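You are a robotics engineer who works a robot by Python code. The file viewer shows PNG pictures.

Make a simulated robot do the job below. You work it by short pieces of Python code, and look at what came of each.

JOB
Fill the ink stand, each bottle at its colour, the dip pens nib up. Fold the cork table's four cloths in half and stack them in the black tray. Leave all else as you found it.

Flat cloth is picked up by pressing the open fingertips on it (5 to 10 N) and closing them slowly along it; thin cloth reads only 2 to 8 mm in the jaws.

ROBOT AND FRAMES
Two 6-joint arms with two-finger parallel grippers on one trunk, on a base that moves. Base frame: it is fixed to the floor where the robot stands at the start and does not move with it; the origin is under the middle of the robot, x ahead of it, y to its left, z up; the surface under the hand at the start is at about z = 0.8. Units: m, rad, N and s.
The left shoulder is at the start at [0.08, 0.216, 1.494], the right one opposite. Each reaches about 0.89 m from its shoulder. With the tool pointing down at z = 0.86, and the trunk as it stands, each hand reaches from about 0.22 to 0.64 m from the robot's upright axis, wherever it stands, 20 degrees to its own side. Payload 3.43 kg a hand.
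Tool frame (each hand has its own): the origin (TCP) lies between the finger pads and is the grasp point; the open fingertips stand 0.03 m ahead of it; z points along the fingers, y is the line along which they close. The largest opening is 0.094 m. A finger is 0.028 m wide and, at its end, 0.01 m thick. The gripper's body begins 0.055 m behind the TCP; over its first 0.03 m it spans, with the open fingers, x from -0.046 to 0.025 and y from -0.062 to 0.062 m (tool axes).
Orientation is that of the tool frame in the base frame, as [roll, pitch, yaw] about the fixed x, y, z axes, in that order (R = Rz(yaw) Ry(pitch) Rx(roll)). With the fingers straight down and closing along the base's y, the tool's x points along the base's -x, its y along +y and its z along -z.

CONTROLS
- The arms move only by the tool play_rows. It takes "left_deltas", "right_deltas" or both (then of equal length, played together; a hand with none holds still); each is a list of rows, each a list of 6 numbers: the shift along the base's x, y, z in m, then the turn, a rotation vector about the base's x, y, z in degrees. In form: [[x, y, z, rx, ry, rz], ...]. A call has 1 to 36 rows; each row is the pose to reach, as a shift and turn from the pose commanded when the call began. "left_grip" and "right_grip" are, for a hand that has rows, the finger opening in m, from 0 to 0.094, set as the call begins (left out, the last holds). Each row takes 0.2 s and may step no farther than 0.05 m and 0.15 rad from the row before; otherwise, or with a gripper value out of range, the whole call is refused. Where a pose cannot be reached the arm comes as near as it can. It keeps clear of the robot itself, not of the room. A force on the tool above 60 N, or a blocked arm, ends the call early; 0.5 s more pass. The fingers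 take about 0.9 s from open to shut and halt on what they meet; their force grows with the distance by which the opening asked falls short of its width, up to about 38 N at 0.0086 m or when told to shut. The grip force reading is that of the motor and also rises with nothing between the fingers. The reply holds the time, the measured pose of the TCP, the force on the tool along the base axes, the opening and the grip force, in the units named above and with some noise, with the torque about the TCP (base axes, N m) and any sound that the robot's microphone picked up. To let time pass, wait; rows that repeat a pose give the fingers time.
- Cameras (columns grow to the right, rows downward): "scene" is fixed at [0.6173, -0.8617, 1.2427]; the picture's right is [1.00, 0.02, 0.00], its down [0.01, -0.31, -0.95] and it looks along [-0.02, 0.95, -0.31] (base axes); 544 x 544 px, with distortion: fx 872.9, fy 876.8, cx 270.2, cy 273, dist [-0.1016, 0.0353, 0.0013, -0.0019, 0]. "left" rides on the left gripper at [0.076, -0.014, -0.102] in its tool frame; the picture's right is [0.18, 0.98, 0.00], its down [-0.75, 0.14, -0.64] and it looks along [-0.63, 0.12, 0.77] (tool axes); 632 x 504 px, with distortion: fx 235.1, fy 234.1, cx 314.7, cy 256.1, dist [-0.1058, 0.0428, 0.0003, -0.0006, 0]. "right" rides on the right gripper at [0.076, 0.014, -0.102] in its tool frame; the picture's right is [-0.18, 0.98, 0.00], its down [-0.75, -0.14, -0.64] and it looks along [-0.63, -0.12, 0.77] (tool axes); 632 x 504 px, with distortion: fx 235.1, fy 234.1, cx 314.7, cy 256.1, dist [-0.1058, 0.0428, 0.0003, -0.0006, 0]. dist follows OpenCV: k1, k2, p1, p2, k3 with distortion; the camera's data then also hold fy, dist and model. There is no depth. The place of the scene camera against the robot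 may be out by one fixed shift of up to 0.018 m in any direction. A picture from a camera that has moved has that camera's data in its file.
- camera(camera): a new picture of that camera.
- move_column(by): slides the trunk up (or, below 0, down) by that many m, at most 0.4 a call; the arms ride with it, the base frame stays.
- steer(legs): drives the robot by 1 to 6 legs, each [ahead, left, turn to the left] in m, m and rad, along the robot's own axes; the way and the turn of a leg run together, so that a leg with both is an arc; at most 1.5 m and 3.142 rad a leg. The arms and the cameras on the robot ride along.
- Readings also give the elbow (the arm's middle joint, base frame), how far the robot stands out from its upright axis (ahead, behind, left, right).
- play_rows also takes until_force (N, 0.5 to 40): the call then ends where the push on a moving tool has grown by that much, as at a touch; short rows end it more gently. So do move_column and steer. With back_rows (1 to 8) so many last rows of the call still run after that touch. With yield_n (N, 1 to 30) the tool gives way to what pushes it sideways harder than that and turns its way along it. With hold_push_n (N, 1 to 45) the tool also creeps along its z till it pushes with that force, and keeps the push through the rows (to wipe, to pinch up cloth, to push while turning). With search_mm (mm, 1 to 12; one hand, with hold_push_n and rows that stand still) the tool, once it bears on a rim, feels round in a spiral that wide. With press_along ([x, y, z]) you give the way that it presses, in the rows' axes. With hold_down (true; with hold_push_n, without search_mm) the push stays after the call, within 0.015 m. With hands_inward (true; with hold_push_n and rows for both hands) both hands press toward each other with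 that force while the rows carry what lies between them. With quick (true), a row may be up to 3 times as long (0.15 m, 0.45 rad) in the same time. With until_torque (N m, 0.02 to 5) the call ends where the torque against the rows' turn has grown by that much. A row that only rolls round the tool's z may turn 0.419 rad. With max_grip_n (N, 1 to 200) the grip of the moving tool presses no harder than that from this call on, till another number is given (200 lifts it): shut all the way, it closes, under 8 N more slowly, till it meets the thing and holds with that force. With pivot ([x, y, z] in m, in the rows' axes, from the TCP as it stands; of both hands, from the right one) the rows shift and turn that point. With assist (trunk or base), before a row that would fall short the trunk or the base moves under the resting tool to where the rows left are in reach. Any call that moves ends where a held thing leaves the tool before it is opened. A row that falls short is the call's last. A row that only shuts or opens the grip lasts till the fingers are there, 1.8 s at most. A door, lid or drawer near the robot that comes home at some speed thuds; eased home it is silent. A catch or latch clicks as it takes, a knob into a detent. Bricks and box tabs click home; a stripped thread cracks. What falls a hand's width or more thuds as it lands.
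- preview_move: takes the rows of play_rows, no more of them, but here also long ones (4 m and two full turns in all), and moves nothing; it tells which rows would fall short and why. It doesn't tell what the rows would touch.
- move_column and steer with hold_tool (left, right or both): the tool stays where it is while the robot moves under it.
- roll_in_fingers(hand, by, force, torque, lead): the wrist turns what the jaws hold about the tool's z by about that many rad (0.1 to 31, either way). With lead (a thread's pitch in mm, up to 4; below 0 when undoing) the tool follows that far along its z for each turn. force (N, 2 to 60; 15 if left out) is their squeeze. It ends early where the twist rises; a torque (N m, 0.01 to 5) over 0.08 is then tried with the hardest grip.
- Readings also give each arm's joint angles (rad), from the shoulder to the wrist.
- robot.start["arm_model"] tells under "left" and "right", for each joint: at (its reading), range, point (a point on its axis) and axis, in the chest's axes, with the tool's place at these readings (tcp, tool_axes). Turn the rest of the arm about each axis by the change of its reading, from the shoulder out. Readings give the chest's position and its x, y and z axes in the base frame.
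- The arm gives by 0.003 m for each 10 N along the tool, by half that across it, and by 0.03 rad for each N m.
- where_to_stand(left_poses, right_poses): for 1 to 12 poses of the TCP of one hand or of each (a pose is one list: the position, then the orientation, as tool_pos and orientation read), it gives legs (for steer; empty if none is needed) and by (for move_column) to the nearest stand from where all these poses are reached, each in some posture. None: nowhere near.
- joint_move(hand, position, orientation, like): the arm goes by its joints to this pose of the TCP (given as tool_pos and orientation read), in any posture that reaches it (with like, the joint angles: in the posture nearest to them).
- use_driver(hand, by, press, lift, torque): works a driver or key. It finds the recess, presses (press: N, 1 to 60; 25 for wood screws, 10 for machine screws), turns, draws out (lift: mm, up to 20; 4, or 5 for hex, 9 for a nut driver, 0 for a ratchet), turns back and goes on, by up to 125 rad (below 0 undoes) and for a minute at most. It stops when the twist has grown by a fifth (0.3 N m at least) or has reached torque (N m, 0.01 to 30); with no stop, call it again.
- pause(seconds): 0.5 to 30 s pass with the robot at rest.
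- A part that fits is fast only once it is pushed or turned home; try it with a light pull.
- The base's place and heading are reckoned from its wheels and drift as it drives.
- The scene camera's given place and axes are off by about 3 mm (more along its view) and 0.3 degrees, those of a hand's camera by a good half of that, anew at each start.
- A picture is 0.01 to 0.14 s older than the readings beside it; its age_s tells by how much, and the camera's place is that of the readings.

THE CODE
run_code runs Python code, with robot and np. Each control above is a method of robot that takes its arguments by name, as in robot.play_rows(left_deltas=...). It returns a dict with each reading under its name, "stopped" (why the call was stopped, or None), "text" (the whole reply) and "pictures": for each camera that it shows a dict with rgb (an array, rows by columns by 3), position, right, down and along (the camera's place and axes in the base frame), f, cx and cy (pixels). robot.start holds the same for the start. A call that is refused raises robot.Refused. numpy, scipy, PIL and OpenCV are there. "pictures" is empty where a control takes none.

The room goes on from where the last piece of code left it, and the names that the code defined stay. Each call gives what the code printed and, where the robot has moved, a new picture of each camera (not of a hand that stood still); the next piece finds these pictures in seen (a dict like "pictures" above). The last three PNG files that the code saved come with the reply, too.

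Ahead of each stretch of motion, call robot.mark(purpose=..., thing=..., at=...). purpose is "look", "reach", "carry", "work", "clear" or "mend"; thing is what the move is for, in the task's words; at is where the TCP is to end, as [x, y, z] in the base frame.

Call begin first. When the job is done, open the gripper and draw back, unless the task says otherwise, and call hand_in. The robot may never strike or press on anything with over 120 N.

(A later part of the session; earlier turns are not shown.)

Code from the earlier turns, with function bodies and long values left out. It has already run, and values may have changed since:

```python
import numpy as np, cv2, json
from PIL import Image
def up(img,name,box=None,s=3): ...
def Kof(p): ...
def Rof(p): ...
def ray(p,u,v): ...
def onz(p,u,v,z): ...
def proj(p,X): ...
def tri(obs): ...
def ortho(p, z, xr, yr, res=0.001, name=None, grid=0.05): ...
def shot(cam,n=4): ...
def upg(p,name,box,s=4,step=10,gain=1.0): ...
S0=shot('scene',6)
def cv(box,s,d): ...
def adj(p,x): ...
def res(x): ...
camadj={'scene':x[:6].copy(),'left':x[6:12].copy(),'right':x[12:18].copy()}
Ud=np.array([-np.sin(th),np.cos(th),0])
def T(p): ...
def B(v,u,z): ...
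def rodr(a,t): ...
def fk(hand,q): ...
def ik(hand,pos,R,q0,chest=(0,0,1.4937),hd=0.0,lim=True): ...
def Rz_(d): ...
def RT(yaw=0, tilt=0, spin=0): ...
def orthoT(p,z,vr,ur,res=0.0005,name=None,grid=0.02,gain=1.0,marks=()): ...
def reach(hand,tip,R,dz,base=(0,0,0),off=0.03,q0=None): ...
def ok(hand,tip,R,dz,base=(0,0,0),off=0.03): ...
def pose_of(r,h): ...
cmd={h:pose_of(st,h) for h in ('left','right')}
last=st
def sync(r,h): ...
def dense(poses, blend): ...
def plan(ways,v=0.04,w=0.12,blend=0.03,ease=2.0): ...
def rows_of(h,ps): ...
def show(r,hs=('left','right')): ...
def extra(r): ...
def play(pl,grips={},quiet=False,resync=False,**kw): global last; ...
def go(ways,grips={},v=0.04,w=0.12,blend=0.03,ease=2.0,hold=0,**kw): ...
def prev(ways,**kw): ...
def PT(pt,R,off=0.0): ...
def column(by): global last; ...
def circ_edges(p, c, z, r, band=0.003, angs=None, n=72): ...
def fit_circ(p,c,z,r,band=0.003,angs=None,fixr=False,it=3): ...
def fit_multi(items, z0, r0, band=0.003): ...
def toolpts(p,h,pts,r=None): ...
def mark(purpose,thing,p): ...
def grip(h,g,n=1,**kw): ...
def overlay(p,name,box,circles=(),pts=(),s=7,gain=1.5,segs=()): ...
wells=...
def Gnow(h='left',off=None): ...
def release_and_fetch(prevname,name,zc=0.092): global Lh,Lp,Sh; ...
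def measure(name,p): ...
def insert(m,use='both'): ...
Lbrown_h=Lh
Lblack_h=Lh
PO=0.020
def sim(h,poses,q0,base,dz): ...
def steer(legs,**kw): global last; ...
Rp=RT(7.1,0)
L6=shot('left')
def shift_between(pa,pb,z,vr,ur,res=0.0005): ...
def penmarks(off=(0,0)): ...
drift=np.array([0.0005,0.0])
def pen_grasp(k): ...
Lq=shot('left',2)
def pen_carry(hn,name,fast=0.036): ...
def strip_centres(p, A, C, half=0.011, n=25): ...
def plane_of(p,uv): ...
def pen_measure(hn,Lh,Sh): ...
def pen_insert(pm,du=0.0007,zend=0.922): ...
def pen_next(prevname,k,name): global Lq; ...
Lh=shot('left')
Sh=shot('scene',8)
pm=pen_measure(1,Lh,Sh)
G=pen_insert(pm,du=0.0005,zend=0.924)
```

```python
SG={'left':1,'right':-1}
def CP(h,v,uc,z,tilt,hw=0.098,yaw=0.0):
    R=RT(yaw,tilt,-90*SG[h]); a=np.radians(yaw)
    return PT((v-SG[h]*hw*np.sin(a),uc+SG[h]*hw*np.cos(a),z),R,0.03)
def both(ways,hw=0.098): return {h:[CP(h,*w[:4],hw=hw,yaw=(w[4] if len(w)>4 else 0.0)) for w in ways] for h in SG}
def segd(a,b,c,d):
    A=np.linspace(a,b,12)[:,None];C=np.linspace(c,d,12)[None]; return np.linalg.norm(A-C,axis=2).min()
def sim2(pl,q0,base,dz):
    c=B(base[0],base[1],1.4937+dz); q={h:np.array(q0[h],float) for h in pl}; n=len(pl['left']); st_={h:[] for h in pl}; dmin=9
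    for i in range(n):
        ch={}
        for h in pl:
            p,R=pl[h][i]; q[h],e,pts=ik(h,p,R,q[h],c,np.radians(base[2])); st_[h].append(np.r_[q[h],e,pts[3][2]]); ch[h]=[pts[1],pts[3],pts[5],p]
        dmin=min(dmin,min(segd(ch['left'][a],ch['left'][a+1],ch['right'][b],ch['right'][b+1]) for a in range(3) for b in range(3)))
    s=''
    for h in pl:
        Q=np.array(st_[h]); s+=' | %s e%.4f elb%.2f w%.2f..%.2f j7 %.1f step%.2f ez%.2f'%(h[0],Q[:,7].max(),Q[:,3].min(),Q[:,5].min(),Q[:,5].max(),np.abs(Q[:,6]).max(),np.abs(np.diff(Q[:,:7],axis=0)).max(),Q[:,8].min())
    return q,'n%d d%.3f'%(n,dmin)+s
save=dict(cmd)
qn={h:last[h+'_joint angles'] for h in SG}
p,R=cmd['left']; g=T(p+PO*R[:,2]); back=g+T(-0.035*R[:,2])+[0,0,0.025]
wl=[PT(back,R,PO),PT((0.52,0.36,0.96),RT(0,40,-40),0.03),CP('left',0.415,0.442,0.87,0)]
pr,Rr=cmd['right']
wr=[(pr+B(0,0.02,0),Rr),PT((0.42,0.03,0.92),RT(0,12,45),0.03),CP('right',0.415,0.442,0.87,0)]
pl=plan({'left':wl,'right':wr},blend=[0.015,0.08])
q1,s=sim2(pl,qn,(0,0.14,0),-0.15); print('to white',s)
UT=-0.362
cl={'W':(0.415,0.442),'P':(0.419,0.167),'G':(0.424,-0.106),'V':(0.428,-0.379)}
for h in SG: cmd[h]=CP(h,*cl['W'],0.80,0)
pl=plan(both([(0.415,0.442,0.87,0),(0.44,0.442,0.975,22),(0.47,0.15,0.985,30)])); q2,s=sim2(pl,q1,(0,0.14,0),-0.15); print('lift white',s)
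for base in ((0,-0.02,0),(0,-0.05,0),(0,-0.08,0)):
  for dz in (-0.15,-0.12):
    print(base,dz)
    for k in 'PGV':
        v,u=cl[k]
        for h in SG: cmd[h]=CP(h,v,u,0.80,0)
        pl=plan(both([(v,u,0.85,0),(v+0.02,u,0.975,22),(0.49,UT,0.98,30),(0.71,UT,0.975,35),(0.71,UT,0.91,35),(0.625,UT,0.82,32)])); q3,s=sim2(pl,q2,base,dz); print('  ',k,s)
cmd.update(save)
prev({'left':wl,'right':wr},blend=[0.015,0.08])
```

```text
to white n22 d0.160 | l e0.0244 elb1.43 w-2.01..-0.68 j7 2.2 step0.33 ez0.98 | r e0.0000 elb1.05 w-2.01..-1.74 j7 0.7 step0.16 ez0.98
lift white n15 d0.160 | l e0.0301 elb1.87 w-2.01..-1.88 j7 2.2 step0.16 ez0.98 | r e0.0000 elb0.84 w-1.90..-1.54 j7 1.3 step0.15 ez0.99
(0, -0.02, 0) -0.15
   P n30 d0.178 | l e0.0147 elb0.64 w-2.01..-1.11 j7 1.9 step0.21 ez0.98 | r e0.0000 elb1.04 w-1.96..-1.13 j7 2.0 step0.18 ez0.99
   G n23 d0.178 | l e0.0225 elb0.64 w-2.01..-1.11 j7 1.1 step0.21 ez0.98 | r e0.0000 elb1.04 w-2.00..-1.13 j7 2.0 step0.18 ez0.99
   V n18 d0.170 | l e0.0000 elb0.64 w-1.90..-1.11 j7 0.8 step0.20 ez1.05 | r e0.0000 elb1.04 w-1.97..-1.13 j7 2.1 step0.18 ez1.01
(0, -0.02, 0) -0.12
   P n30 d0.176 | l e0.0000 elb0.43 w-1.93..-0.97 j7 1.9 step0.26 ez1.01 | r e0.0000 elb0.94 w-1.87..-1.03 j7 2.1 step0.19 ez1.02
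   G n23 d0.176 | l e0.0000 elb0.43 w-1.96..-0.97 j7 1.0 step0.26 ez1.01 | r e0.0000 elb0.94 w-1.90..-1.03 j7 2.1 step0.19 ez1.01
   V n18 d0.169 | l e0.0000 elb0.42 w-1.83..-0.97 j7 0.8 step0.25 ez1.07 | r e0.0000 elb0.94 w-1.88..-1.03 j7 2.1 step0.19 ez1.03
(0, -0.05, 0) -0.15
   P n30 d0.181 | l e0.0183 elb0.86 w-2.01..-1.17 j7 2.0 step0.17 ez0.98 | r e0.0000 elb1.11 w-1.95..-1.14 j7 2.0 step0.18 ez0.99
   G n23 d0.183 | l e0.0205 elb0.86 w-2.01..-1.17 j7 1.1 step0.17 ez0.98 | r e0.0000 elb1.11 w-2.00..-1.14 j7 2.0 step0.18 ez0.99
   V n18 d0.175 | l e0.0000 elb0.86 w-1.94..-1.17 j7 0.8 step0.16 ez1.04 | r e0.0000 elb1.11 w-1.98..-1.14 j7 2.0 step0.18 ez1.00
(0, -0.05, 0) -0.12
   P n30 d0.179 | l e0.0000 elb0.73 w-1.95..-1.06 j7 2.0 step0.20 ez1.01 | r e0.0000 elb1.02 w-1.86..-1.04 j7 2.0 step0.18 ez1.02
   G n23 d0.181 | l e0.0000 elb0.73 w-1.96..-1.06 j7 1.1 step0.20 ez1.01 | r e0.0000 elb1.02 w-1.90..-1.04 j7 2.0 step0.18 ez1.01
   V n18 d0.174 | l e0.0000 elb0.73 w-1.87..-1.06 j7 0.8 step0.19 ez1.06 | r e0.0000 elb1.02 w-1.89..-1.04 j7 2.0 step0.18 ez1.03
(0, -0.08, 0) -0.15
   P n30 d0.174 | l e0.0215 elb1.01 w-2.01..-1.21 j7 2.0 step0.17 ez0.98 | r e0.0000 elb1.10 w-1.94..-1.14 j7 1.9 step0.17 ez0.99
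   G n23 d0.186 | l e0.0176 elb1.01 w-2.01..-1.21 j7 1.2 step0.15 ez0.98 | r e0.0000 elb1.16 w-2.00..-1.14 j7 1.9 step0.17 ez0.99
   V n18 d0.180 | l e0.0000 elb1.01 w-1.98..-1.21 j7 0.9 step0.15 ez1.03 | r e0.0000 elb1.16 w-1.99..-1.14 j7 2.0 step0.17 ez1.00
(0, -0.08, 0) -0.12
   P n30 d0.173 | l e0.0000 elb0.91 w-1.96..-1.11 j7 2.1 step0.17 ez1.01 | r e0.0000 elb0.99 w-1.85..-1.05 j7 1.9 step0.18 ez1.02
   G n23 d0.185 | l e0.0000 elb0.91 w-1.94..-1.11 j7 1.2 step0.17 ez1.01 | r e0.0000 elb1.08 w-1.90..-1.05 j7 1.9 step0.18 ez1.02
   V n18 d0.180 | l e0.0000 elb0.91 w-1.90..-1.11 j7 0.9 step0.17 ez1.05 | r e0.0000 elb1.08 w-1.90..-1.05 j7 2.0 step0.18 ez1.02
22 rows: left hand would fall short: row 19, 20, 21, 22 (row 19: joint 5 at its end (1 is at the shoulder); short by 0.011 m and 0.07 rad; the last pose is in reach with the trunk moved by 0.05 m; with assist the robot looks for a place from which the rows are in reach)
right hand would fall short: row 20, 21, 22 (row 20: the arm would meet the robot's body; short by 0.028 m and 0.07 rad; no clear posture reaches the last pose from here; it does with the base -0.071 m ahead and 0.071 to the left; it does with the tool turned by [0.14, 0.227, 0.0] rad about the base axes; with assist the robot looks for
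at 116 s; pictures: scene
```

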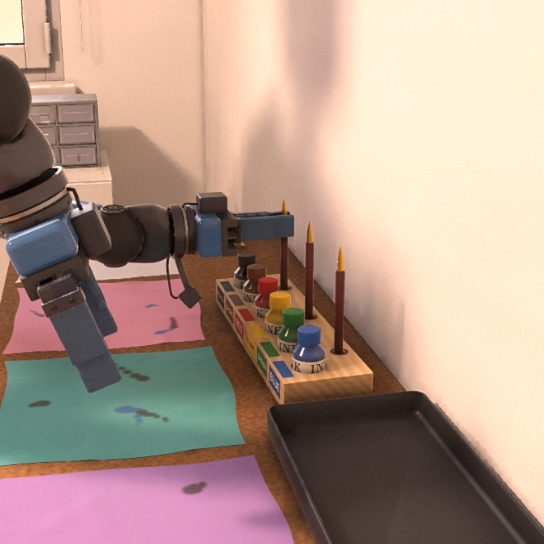

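```python
save=dict(cmd)
def shifted(ws,d): return [(p-d,R) for p,R in ws]
for base in ((0,0.22,0),(0,0.25,0),(-0.03,0.24,0)):
    d=B(base[0],base[1]-0.14,0.05)
    p,R=save['left']; cmd.update(save)
    ws=both([(0.415,0.442,0.86,0),(0.415,0.442,0.80,0),(0.415,0.442,0.86,0),(0.44,0.442,0.975,24),(0.47,0.20,0.98,30)])
    wl=[(p-0.035*R[:,2]+[0,0,0.01],R),PT((0.52,0.28,0.92),RT(0,40,-40),0.03)]+shifted(ws['left'],d)
    pr,Rr=save['right']; wr=[(pr+B(0,0.02,0),Rr),PT((0.42,-0.02,0.88),RT(0,12,45),0.03)]+shifted(ws['right'],d)
    pl=plan({'left':wl,'right':wr},v=0.07,w=0.25,blend=0.005)
    print(base,sim2(pl,qn,(0,0.14,0),-0.15)[1]); prev({'left':wl,'right':wr},v=0.07,w=0.25,blend=0.005)
for base in ((0,-0.05,0),(0,-0.06,0)):
    for k in 'PGV':
        v,u=cl[k]
        for h in SG: cmd[h]=CP(h,v,u,0.80,0)
        pl=plan(both([(v,u,0.85,0),(v+0.02,u,0.975,22),(0.49,UT,0.98,30),(0.71,UT,0.975,35),(0.71,UT,0.91,35),(0.625,UT,0.82,32)])); q3,s=sim2(pl,q2,base,-0.10); print('  ',base,k,s)
cmd.update(save)
```

```text
(0, 0.22, 0) n19 d0.177 | l e0.0000 elb1.44 w-1.89..-0.70 j7 2.0 step0.59 ez0.98 | r e0.0000 elb1.08 w-1.91..-1.57 j7 1.3 step0.27 ez0.98
19 rows: right hand would fall short: row 14, 15 (row 14: the arm would meet the robot's body; short by 0.053 m and 0.209 rad; another posture of the arm reaches the last pose; with assist the robot looks for a place from which the rows are in reach)
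(0, 0.25, 0) n19 d0.184 | l e0.0000 elb1.44 w-1.88..-0.70 j7 1.9 step0.59 ez0.98 | r e0.0000 elb1.19 w-1.91..-1.62 j7 1.4 step0.25 ez0.98
19 rows: right hand would fall short: row 14 (row 14: the arm would meet the robot's body; short by 0.004 m and 0.017 rad; another posture of the arm reaches the last pose; with assist the robot looks for a place from which the rows are in reach)
(-0.03, 0.24, 0) n19 d0.185 | l e0.0000 elb1.44 w-1.88..-0.70 j7 1.9 step0.59 ez0.98 | r e0.0000 elb1.02 w-1.91..-1.55 j7 1.4 step0.28 ez0.98
19 rows: every row is in reach
   (0, -0.05, 0) P n30 d0.179 | l e0.0000 elb0.62 w-1.87..-0.98 j7 2.0 step0.22 ez1.03 | r e0.0000 elb0.95 w-1.80..-0.97 j7 2.0 step0.19 ez1.03
   (0, -0.05, 0) G n23 d0.180 | l e0.0000 elb0.63 w-1.89..-0.98 j7 1.1 step0.22 ez1.03 | r e0.0000 elb0.95 w-1.84..-0.97 j7 2.0 step0.19 ez1.03
   (0, -0.05, 0) V n18 d0.174 | l e0.0000 elb0.62 w-1.81..-0.98 j7 0.8 step0.22 ez1.08 | r e0.0000 elb0.95 w-1.83..-0.97 j7 2.0 step0.19 ez1.04
   (0, -0.06, 0) P n30 d0.176 | l e0.0000 elb0.70 w-1.88..-1.00 j7 2.0 step0.21 ez1.03 | r e0.0000 elb0.97 w-1.80..-0.97 j7 2.0 step0.19 ez1.03
   (0, -0.06, 0) G n23 d0.181 | l e0.0000 elb0.71 w-1.88..-1.00 j7 1.1 step0.21 ez1.03 | r e0.0000 elb0.97 w-1.84..-0.97 j7 2.0 step0.19 ez1.03
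   (0, -0.06, 0) V n18 d0.175 | l e0.0000 elb0.70 w-1.82..-1.00 j7 0.8 step0.20 ez1.07 | r e0.0000 elb0.97 w-1.83..-0.97 j7 2.0 step0.19 ez1.04
at 116 s; pictures: scene
```

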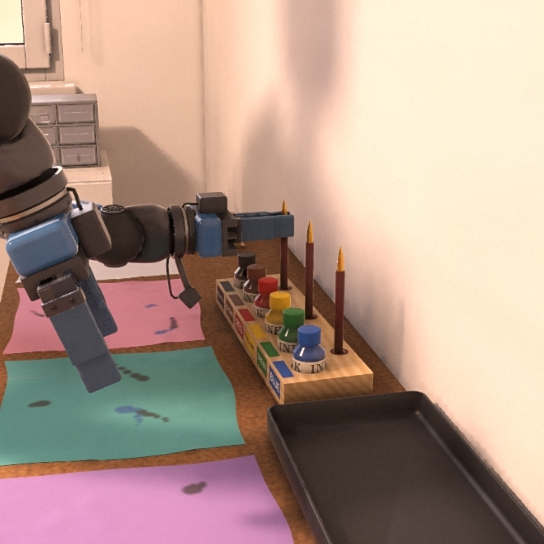

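```python
def evalbase(base,dz):
    c=B(base[0],base[1],1.4937+dz); worst=[];ymax=0;emin=9;wmax=0
    P_=[]
    for k in 'PGV':
        v,u=cl[k]; P_+=[(v,u,0.80,0),(v,u,0.85,3),(v+0.03,u,0.965,27)]
    P_+=[(0.71,UT,0.97,38),(0.71,UT,0.92,38),(0.625,UT,0.82,32)]
    for w in P_:
        for h in SG:
            p,R=CP(h,*w); q,e,pts=ik(h,p,R,q2[h],c,np.radians(base[2]))
            if e>1e-3: return None
            ymax=max(ymax,-np.degrees(q[0]) ); emin=min(emin,q[3]); wmax=max(wmax,abs(q[5]))
    return round(ymax,1),round(emin,2),round(wmax,2)
print(q2)
for hd in (0,5,10):
  for bv in (0,-0.02):
    for bu in (-0.02,-0.05,-0.08,-0.11):
      print(hd,bv,bu,[ (dz,evalbase((bv,bu,hd),dz)) for dz in (-0.10,-0.12,-0.14)])
```

```text
{'left': array([-0.1372, -0.099 ,  0.    ,  2.4982, -0.1855, -1.898 , -1.3185]), 'right': array([-0.6302,  0.1701,  0.    ,  2.1745, -0.2091, -1.852 , -1.2693])}
0 0 -0.02 [(-0.1, None), (-0.12, (np.float64(58.1), np.float64(0.51), np.float64(1.88))), (-0.14, (np.float64(58.1), np.float64(0.65), np.float64(1.94)))]
0 0 -0.05 [(-0.1, (np.float64(60.7), np.float64(0.64), np.float64(1.81))), (-0.12, (np.float64(60.7), np.float64(0.78), np.float64(1.88))), (-0.14, (np.float64(60.7), np.float64(0.86), np.float64(1.94)))]
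0 0 -0.08 [(-0.1, (np.float64(63.0), np.float64(0.84), np.float64(1.81))), (-0.12, (np.float64(63.0), np.float64(0.94), np.float64(1.88))), (-0.14, (np.float64(63.0), np.float64(1.01), np.float64(1.94)))]
0 0 -0.11 [(-0.1, (np.float64(65.2), np.float64(0.66), np.float64(1.81))), (-0.12, (np.float64(65.2), np.float64(0.79), np.float64(1.88))), (-0.14, (np.float64(65.2), np.float64(0.88), np.float64(1.94)))]
0 -0.02 -0.02 [(-0.1, None), (-0.12, None), (-0.14, (np.float64(56.3), np.float64(0.38), np.float64(1.94)))]
0 -0.02 -0.05 [(-0.1, (np.float64(58.9), np.float64(0.43), np.float64(1.81))), (-0.12, (np.float64(58.9), np.float64(0.61), np.float64(1.87))), (-0.14, (np.float64(58.9), np.float64(0.72), np.float64(1.94)))]
0 -0.02 -0.08 [(-0.1, (np.float64(61.3), np.float64(0.72), np.float64(1.81))), (-0.12, (np.float64(61.3), np.float64(0.82), np.float64(1.87))), (-0.14, (np.float64(61.3), np.float64(0.9), np.float64(1.94)))]
0 -0.02 -0.11 [(-0.1, (np.float64(63.4), np.float64(0.46), np.float64(1.81))), (-0.12, (np.float64(63.4), np.float64(0.64), np.float64(1.87))), (-0.14, (np.float64(63.4), np.float64(0.76), np.float64(1.94)))]
5 0 -0.02 [(-0.1, None), (-0.12, None), (-0.14, None)]
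5 0 -0.05 [(-0.1, (np.float64(57.3), np.float64(0.22), np.float64(1.81))), (-0.12, (np.float64(57.3), np.float64(0.54), np.float64(1.87))), (-0.14, (np.float64(57.3), np.float64(0.66), np.float64(1.94)))]
5 0 -0.08 [(-0.1, (np.float64(59.6), np.float64(0.67), np.float64(1.81))), (-0.12, (np.float64(59.6), np.float64(0.78), np.float64(1.87))), (-0.14, (np.float64(59.6), np.float64(0.86), np.float64(1.94)))]
5 0 -0.11 [(-0.1, (np.float64(61.7), np.float64(0.82), np.float64(1.81))), (-0.12, (np.float64(61.7), np.float64(0.92), np.float64(1.87))), (-0.14, (np.float64(61.7), np.float64(1.0), np.float64(1.94)))]
5 -0.02 -0.02 [(-0.1, None), (-0.12, None), (-0.14, None)]
5 -0.02 -0.05 [(-0.1, None), (-0.12, None), (-0.14, (np.float64(55.4), np.float64(0.39), np.float64(1.93)))]
5 -0.02 -0.08 [(-0.1, (np.float64(57.7), np.float64(0.45), np.float64(1.81))), (-0.12, (np.float64(57.7), np.float64(0.61), np.float64(1.87))), (-0.14, (np.float64(57.7), np.float64(0.71), np.float64(1.93)))]
5 -0.02 -0.11 [(-0.1, (np.float64(59.9), np.float64(0.69), np.float64(1.81))), (-0.12, (np.float64(59.9), np.float64(0.81), np.float64(1.87))), (-0.14, (np.float64(59.9), np.float64(0.89), np.float64(1.93)))]
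10 0 -0.02 [(-0.1, None), (-0.12, None), (-0.14, None)]
10 0 -0.05 [(-0.1, None), (-0.12, None), (-0.14, None)]
10 0 -0.08 [(-0.1, (np.float64(56.1), np.float64(0.33), np.float64(1.81))), (-0.12, (np.float64(56.1), np.float64(0.55), np.float64(1.87))), (-0.14, (np.float64(56.1), np.float64(0.66), np.float64(1.93)))]
10 0 -0.11 [(-0.1, (np.float64(58.2), np.float64(0.68), np.float64(1.81))), (-0.12, (np.float64(58.2), np.float64(0.78), np.float64(1.87))), (-0.14, (np.float64(58.2), np.float64(0.86), np.float64(1.93)))]
10 -0.02 -0.02 [(-0.1, None), (-0.12, None), (-0.14, None)]
10 -0.02 -0.05 [(-0.1, None), (-0.12, None), (-0.14, None)]
10 -0.02 -0.08 [(-0.1, None), (-0.12, None), (-0.14, (np.float64(54.1), np.float64(0.39), np.float64(1.93)))]
10 -0.02 -0.11 [(-0.1, (np.float64(56.3), np.float64(0.42), np.float64(1.8))), (-0.12, (np.float64(56.3), np.float64(0.59), np.float64(1.86))), (-0.14, (np.float64(56.3), np.float64(0.7), np.float64(1.93)))]
at 116 s; pictures: none, as the robot has not moved
```

```python
p,R=cmd['left']
mark('clear','third dip pen',p+[0,0,0.05])
grip('left',0.036,quiet=True)
column(0.05)
bv,bu=-0.035,0.25
d=B(bv,bu-0.14,0)
ws=both([(0.415,0.442,0.875,0)])
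p,R=cmd['left']; pr,Rr=cmd['right']
wl=[(p-0.04*R[:,2]+[0,0,0.005],R),PT((0.53,0.29,0.955),RT(0,42,-42),0.03)]+shifted(ws['left'],d)
wr=[(pr+B(0,0.04,-0.005),Rr),PT((0.435,0.0,0.93),RT(0,11,45),0.03)]+shifted(ws['right'],d)
pl=plan({'left':wl,'right':wr},blend=[0.02,0.08])
print(sim2(pl,{h:last[h+'_joint angles'] for h in SG},(0,0.14,0),-0.10)[1])
t=robot.preview_move(**{h+'_deltas':rows_of(h,ps) for h,ps in pl.items()})['text']; print(t)
assert 'every row' in t
mark('reach','white cloth',ws['left'][0][0])
r=play(pl,{'left':0.06,'right':0.06})
r=steer([[d[0],d[1],0]])
L8=shot('left');R8=shot('right');S8=shot('scene')
```

```text
t 117.9 stopped None
  left T [0.6438 0.114  0.9761] err [0. 0. 0.] rot [0. 0. 0.] F [1.0, -0.6, 1.3] gap 0.0361 gf 0.1
  right T [ 0.4091 -0.2908  1.0079] err [0. 0. 0.] rot [0. 0. 0.] F [-0.2, 1.4, 0.1] gap 0.094 gf 0.1
[-0.0297, 0.1359, 1.3935]
n22 d0.188 | l e0.0000 elb1.41 w-1.94..-0.67 j7 1.9 step0.30 ez1.03 | r e0.0000 elb1.22 w-1.90..-1.73 j7 0.9 step0.11 ez1.03
every row is in reach
t 122.8 stopped None
  left T [0.4496 0.4305 0.9052] err [-0.4609  0.3913  0.2   ] rot [-0.22 -0.07 -0.1 ] F [2.3, -1.8, -0.7] gap 0.0602 gf 0.0
  right T [0.4497 0.2343 0.9052] err [-0.317  0.271  0.2  ] rot [-0.23 -0.03  0.22] F [-1.9, -0.1, 0.7] gap 0.0601 gf 0.1
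   | left joints allow a turn about the tool's z of: [1.047, -4.712]
   | right joints allow a turn about the tool's z of: [3.84, -2.094]
t 124.4 stopped None
  left T [0.4169 0.5374 0.9059] err [0. 0. 0.] rot [0. 0. 0.] F [0.7, -0.3, -0.2] gap 0.0602 gf 0.0
  right T [0.4164 0.3414 0.9052] err [0. 0. 0.] rot [0. 0. 0.] F [0.2, 0.2, 2.1] gap 0.0601 gf 0.0
[-0.084, 0.2334, -0.001] [-0.0862, 0.2335, 1.3936]
at 124 s; pictures: scene, right, left
```

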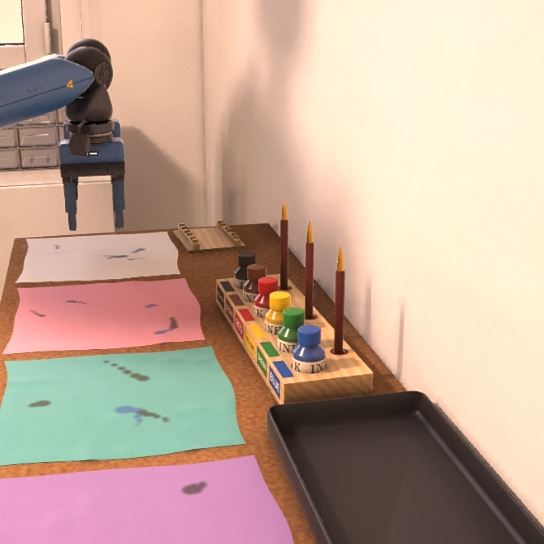

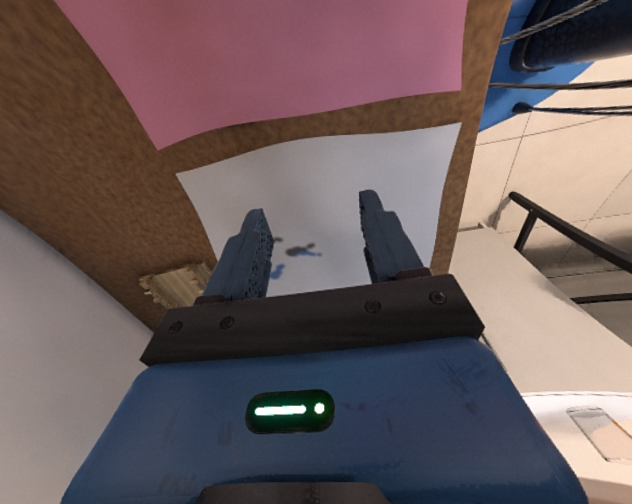

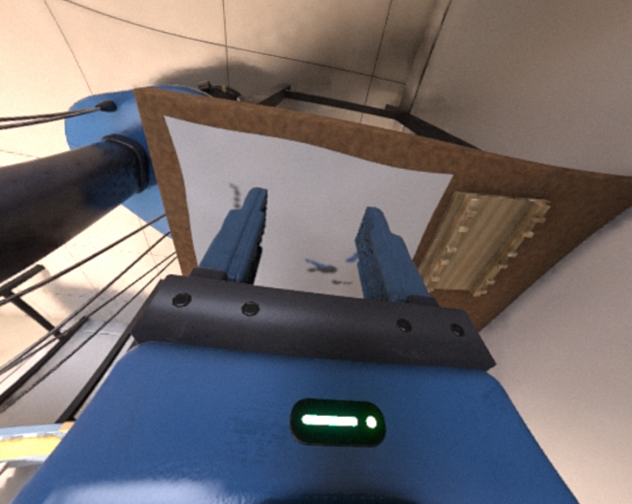

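```python
def cloth_view(pl_,pr_,v,u,name='l.png',z=0.801,marks=(),gain=1.2):
    a=[orthoT(p,z,(v-0.15,v+0.15),(u-0.15,u+0.15),0.0005,gain=gain,marks=marks) for p in (pl_,pr_)]
    Image.fromarray(np.hstack(a)).save(name)
def corner(p,guess,z=0.801):
    g=cv2.cvtColor(p['rgb'],cv2.COLOR_RGB2GRAY).astype(np.float32)
    c=cv2.cornerSubPix(g,np.array([[guess]],np.float32),(4,4),(-1,-1),(3,40,0.01))[0,0]
    return T(onz(p,*c,z))[:2]
cW=[corner(L8,(164,116)),corner(L8,(453,175)),corner(R8,(461,123)),corner(R8,(176,174))]
print(np.array(cW)); print('mid left',(cW[0]+cW[1])/2,'mid right',(cW[2]+cW[3])/2)
cloth_view(L8,R8,0.415,0.442,marks=[(*c,0.003) for c in cW])
```

```text
[[0.2881 0.5653]
 [0.5407 0.5631]
 [0.2915 0.3173]
 [0.5415 0.3142]]
mid left [0.4144 0.5642] mid right [0.4165 0.3158]
at 124 s; pictures: l.png
```

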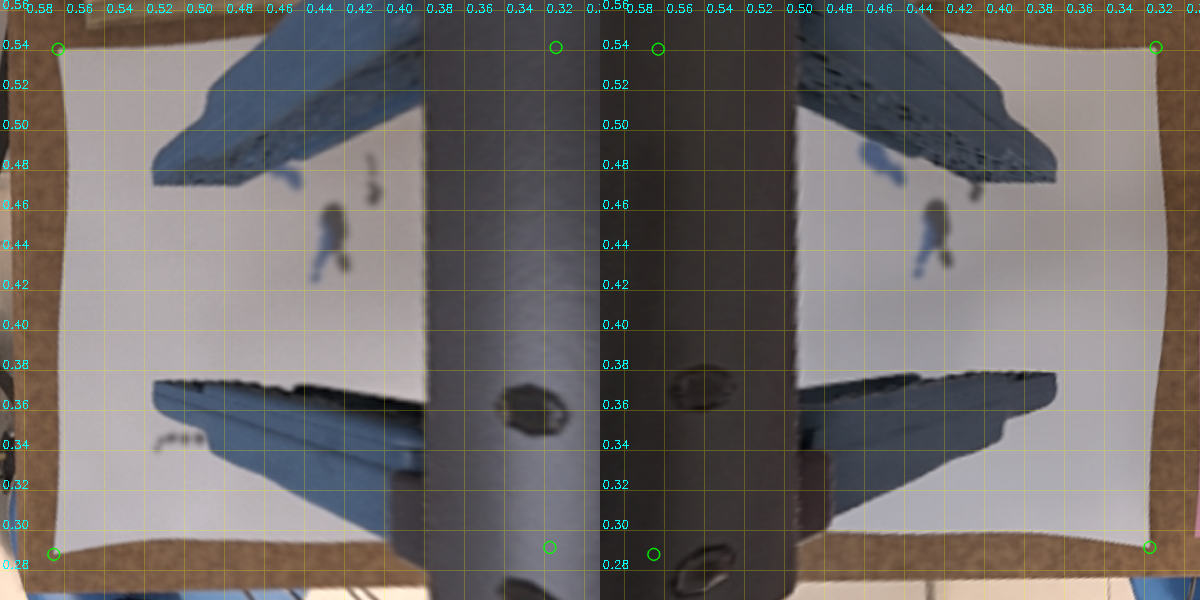

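```python
def tips(): return {h:Gnow(h,0.03) for h in SG}
ws=both([(0.417,0.439,0.804,0)])
mark('reach','white cloth',ws['left'][0][0])
r=go(ws,v=0.025,resync=False)
r=play({h:[cmd[h]]*5 for h in SG},hold_push_n=7,resync=True)
print(tips())
```

```text
t 125.9 stopped None
  left T [0.4164 0.5387 0.8335] err [-0.9144  1.567  -0.5   ] rot [-0.31  0.32 -0.1 ] F [1.1, 0.2, 0.1] gap 0.0602 gf 0.1
  right T [0.4165 0.3437 0.8343] err [-1.0704  2.5467  0.3   ] rot [-0.09 -0.11 -0.01] F [-1.2, 0.4, 2.7] gap 0.0601 gf 0.0
   | left joints allow a turn about the tool's z of: [1.047, -4.712]
   | right joints allow a turn about the tool's z of: [3.84, -2.094]
t 127.0 stopped None
  left T [0.4165 0.5388 0.8311] err [-0.9144  1.667  -2.9   ] rot [-0.11 -0.05 -0.21] F [1.8, -0.5, 7.2] gap 0.0602 gf 0.0
  right T [0.4159 0.3425 0.8314] err [-1.3704  1.2467 -2.6   ] rot [-0.09 -0.11 -0.01] F [1.0, 0.8, 5.4] gap 0.0601 gf 0.1
   | left joints allow a turn about the tool's z of: [1.047, -4.712]
   | right joints allow a turn about the tool's z of: [3.84, -2.094]
{'left': array([0.4165, 0.5388, 0.8011]), 'right': array([0.416 , 0.3425, 0.8014])}
at 127 s; pictures: scene, right, left
```

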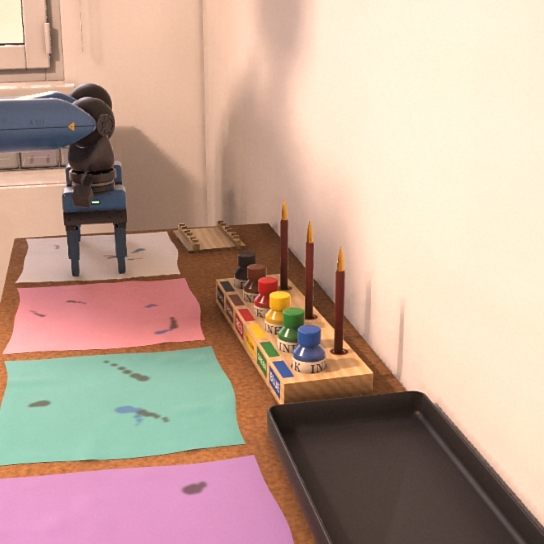

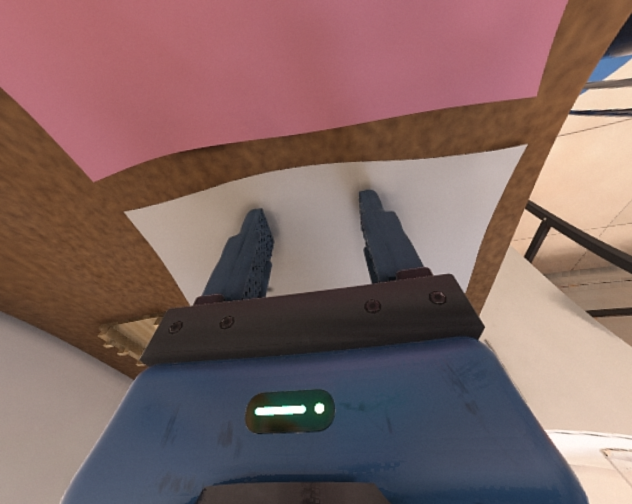

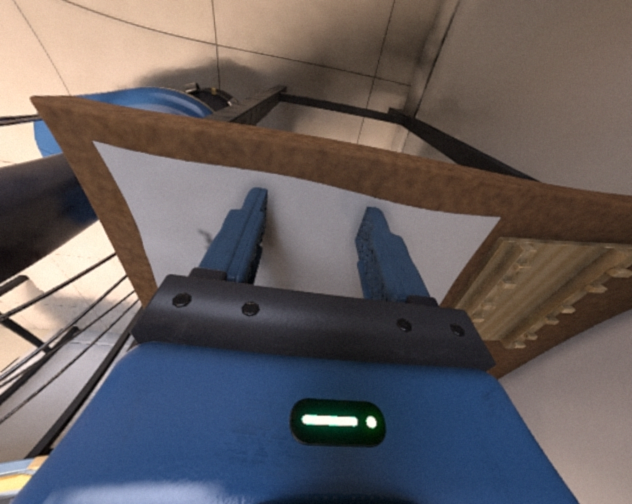

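```python
mark('work','white cloth',cmd['left'][0])
r=play({h:[cmd[h]]*9 for h in SG},{'left':0.0,'right':0.0},hold_push_n=8,max_grip_n=30,resync=True)
print(tips())
Sx=shot('scene'); upg(Sx,'s.png',(0,190,200,320),6)
```

```text
t 131.1 stopped None
  left T [0.4159 0.5387 0.8311] err [-0.5 -0.2  0. ] rot [ 0.06 -0.29  0.12] F [0.9, -0.8, 7.4] gap 0.0023 gf 38.1
  right T [0.4154 0.3434 0.8313] err [-0.7  0.7 -0.1] rot [-0.02  0.11 -0.  ] F [-2.9, 0.0, 10.1] gap 0.0022 gf 38.0
   | left joints allow a turn about the tool's z of: [1.047, -4.712]
   | right joints allow a turn about the tool's z of: [3.84, -2.094]
{'left': array([0.4161, 0.5387, 0.8011]), 'right': array([0.4154, 0.3433, 0.8013])}
at 131 s; pictures: scene, right, left, s.png
```

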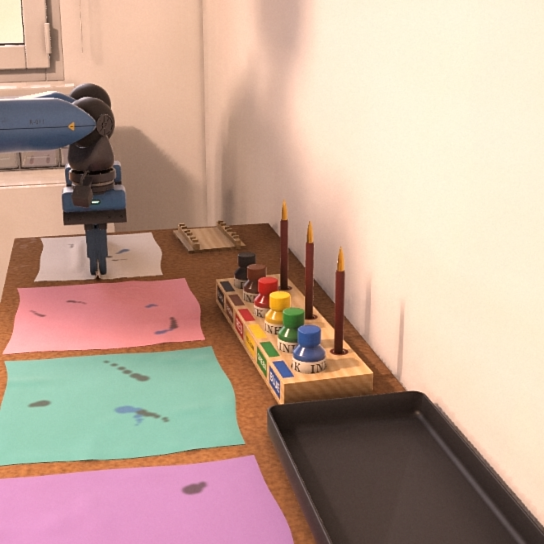

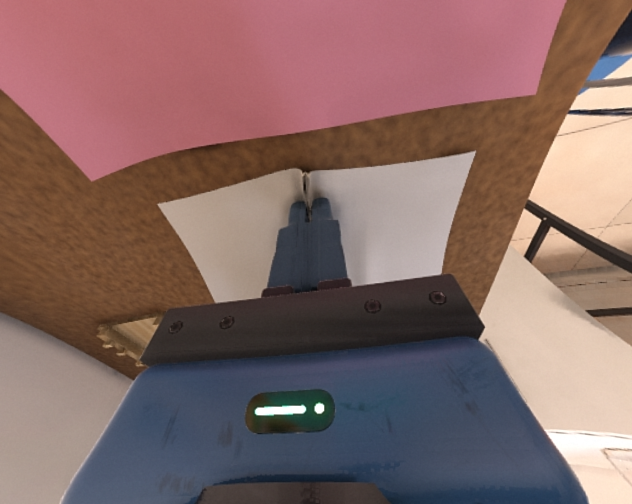

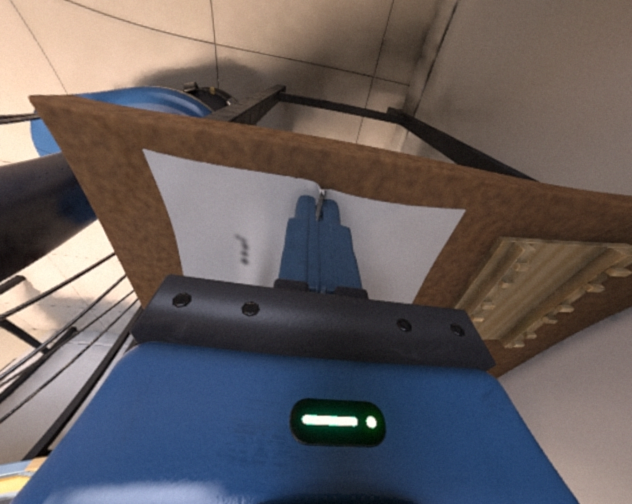

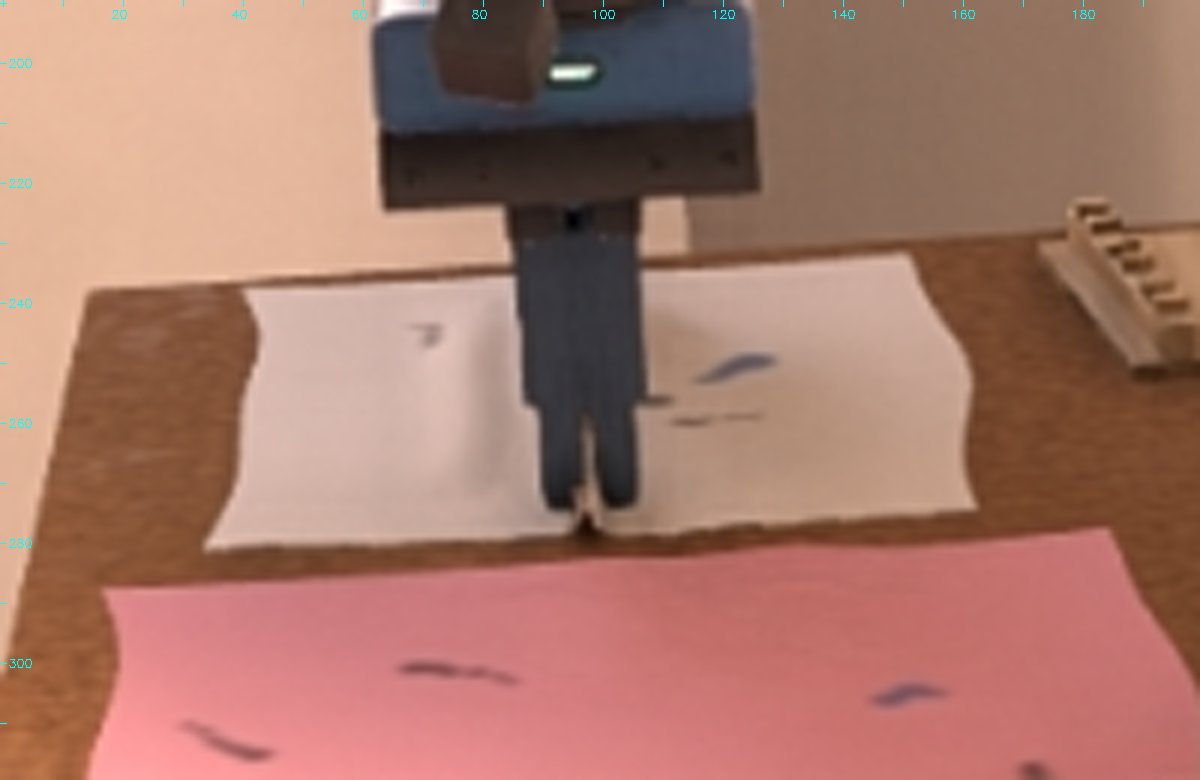

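```python
L9=shot('left',1);R9=shot('right',1)
c=[corner(L9,(143,149)),corner(L9,(466,210)),corner(R9,(475,152)),corner(R9,(159,204))]; print(np.array(c))
tp=tips(); hw=(tp['left'][1]-tp['right'][1])/2; uc=(tp['left'][1]+tp['right'][1])/2; print(hw,uc)
BASE=(0.0,-0.045)
d=B(BASE[0]-bv,BASE[1]-bu,0); dT=T(d)
ws=both([(0.416,uc,0.86,0),(0.425,uc-0.01,0.945,14),(0.45,uc-0.16,0.96,26),(0.50-dT[0],UT-dT[1],0.96,32)],hw=hw+0.0005)
pl=plan(ws,v=0.032,blend=0.04,ease=3)
print(sim2(pl,{h:last[h+'_joint angles'] for h in SG},(bv,bu,0),-0.10)[1])
t=robot.preview_move(**{h+'_deltas':rows_of(h,ps) for h,ps in pl.items()})['text']; print(t)
assert 'every row' in t
mark('work','white cloth',ws['left'][-1][0])
r=play(pl)
Sx=shot('scene'); upg(Sx,'s.png',(40,150,300,420),4)
```

```text
[[0.3143 0.5654]
 [0.5129 0.5633]
 [0.3192 0.317 ]
 [0.5136 0.3139]]
0.09769423085969275 0.4409856565881236
n23 d0.176 | l e0.0000 elb1.56 w-1.91..-1.64 j7 1.9 step0.12 ez1.03 | r e0.0000 elb0.98 w-1.79..-1.51 j7 2.0 step0.15 ez1.03
every row is in reach
t 136.3 stopped None
  left T [0.4499 0.0314 0.9812] err [ 0.7182  0.3884 -4.2414] rot [-0.22  0.47 -0.1 ] F [2.3, 0.1, -0.1] gap 0.0023 gf 37.7
  right T [ 0.4506 -0.1653  0.9816] err [ 1.4774  0.2472 -3.8414] rot [-0.28 -0.07 -0.01] F [-0.3, 1.0, -1.6] gap 0.0022 gf 37.9
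   | left joints allow a turn about the tool's z of: [2.269, -3.665]
   | right joints allow a turn about the tool's z of: [4.887, -0.873]
at 137 s; pictures: scene, right, left, s.png
```

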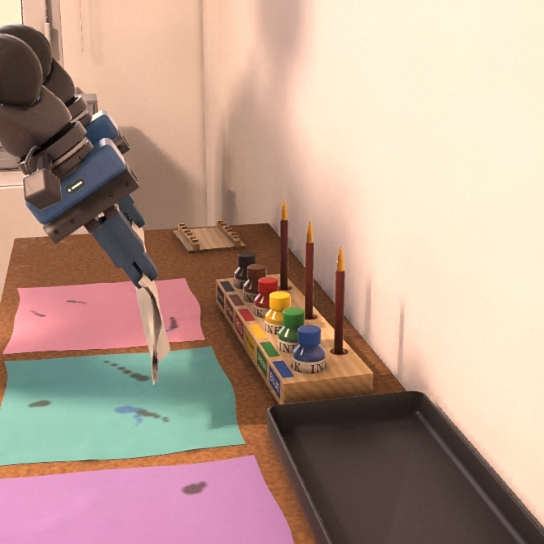

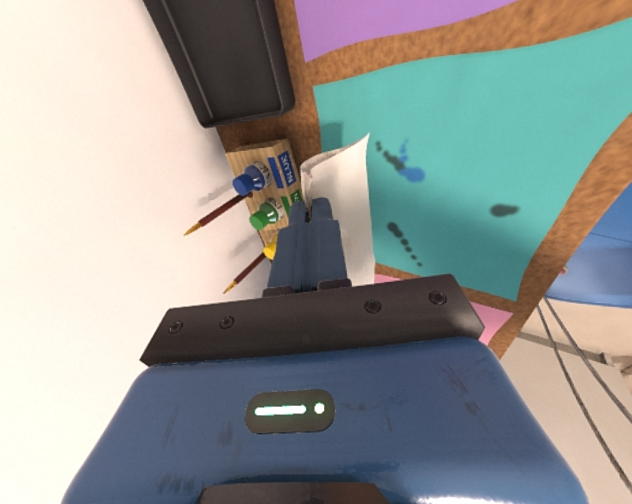

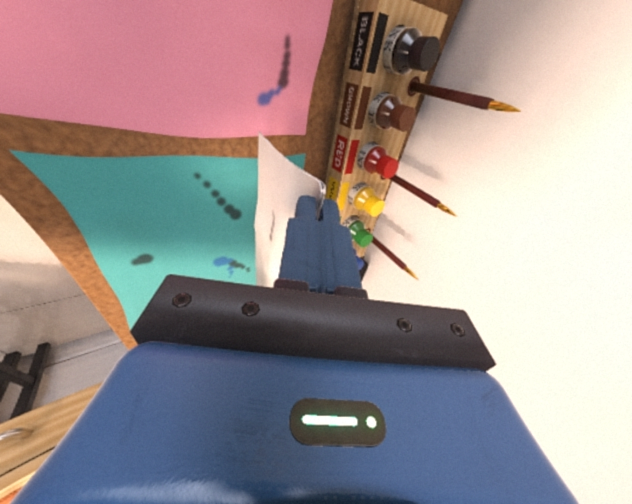

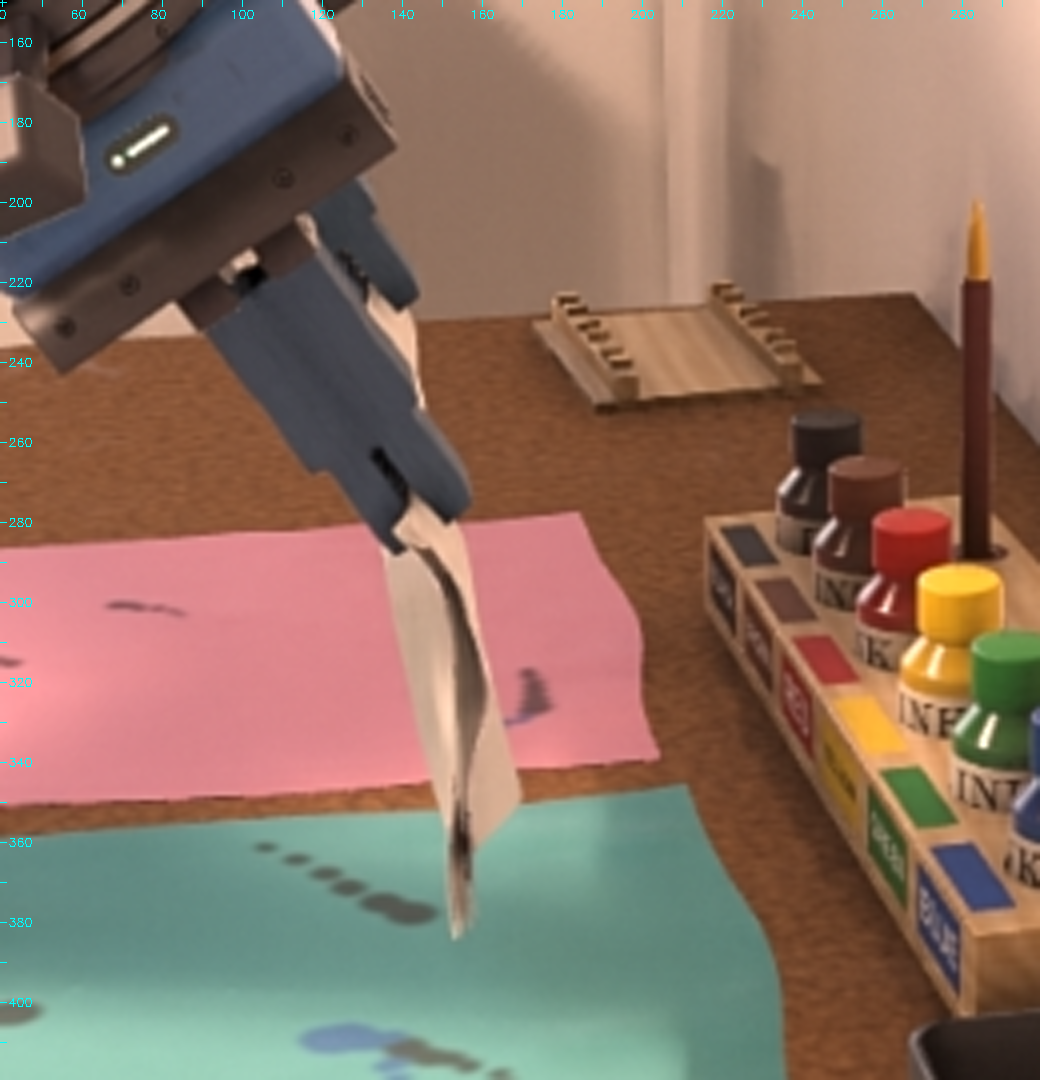

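```python
for h in SG: sync(last,h)
mark('carry','white cloth',CP('left',0.62,UT,0.82,32)[0])
r=steer([[d[0],d[1],0]])
seq=[robot.camera(camera='scene')['pictures']['scene'] for i in range(6)]
L10=shot('left');R10=shot('right');S10=shot('scene',2)
Image.fromarray(np.hstack([p['rgb'][280:544,100:300] for p in seq])).save('s.png')
a=[orthoT(p,0.83,(0.5,0.8),(-0.58,-0.14),0.0007,gain=1.6) for p in (L10,R10)]
Image.fromarray(np.hstack(a)).save('l.png')
print(tips())
```

```text
t 139.1 stopped None
  left T [ 0.4851 -0.2637  0.9807] err [0. 0. 0.] rot [0. 0. 0.] F [1.1, -0.3, -0.2] gap 0.0023 gf 37.8
  right T [ 0.4856 -0.4602  0.9806] err [0. 0. 0.] rot [0. 0. 0.] F [-0.2, 1.2, 0.4] gap 0.0022 gf 38.1
[0.0128, -0.0392, -0.005] [0.0116, -0.0438, 1.3935]
{'left': array([ 0.5007, -0.2637,  0.9551]), 'right': array([ 0.5015, -0.4602,  0.9552])}
at 139 s; pictures: scene, right, left, s.png, l.png
```

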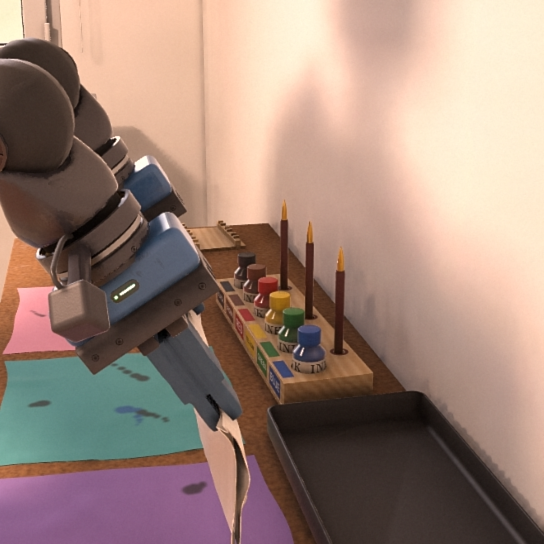

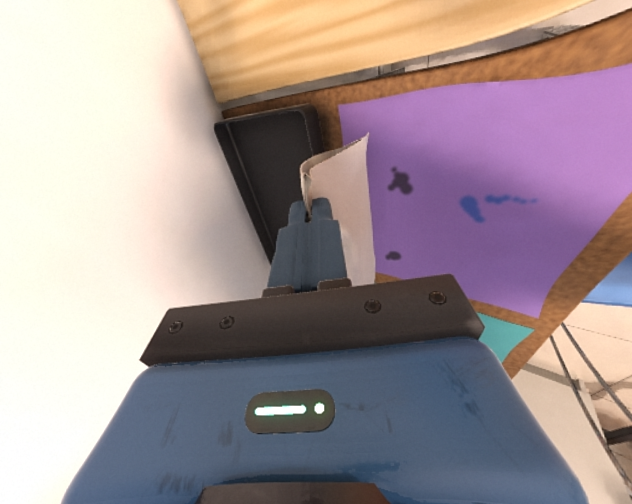

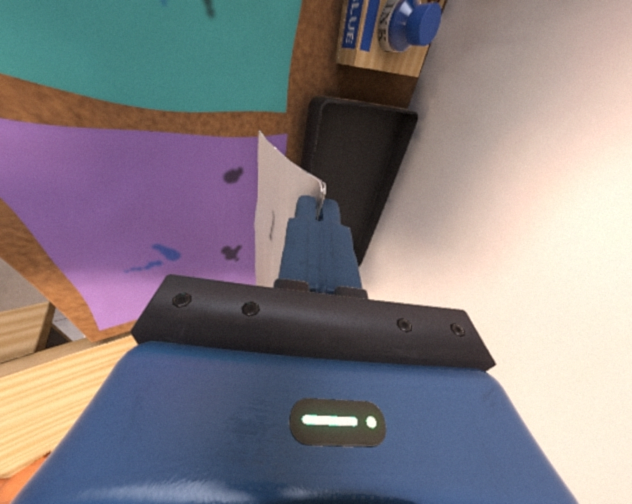

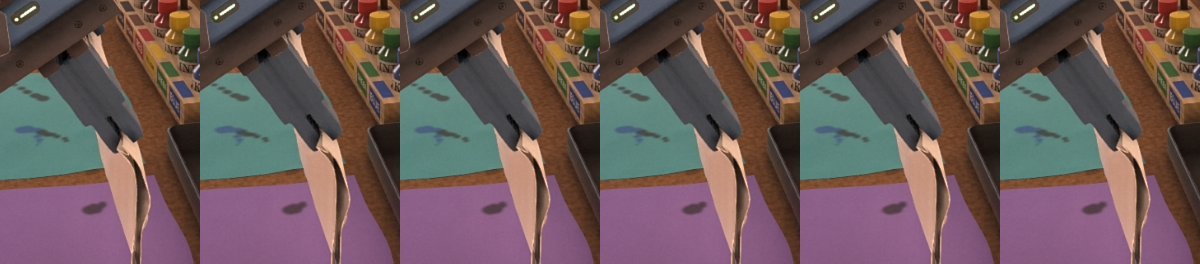

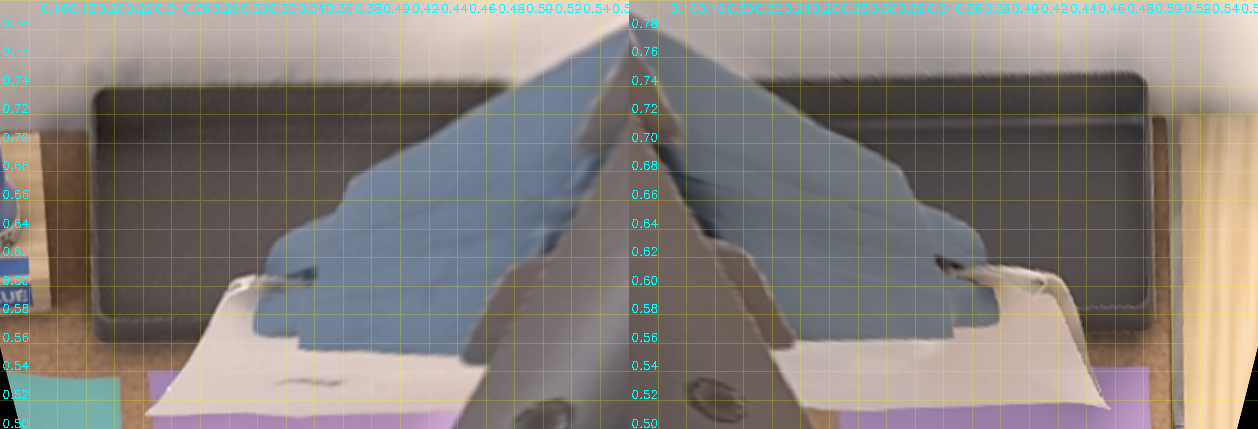

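```python
a=[orthoT(L10,0.83,(0.55,0.77),(-0.32,-0.17),0.0003,gain=2.0,grid=0.01),orthoT(R10,0.83,(0.55,0.77),(-0.55,-0.40),0.0003,gain=2.0,grid=0.01)]
Image.fromarray(np.hstack(a)).save('l.png')
# lower corners, assuming they hang under the side edges
tp=tips()
for p,uv,uu in ((R10,(369,133),tp['right'][1]-0.027),(L10,(258.5,131),tp['left'][1]+0.026)):
    o,dd=ray(p,*uv); X=o+dd*(uu-o@Ud)/(dd@Ud); print(T(X))
Sa=adj(Sx,camadj['scene']); o,dd=ray(Sa,154,384); print(T(o+dd*(-0.192-o@Ud)/(dd@Ud)))
o,dd=ray(Sa,147,281); print(T(o+dd*(-0.179-o@Ud)/(dd@Ud)))
Sa=adj(S8,camadj['scene']); upg(S8,'s.png',(250,370,544,544),4,gain=2.0)
```

```text
[ 0.4947 -0.4872  0.8756]
[ 0.503  -0.2377  0.8472]
[ 0.4657 -0.192   0.8518]
[ 0.4646 -0.179   0.955 ]
at 139 s; pictures: l.png, s.png
```

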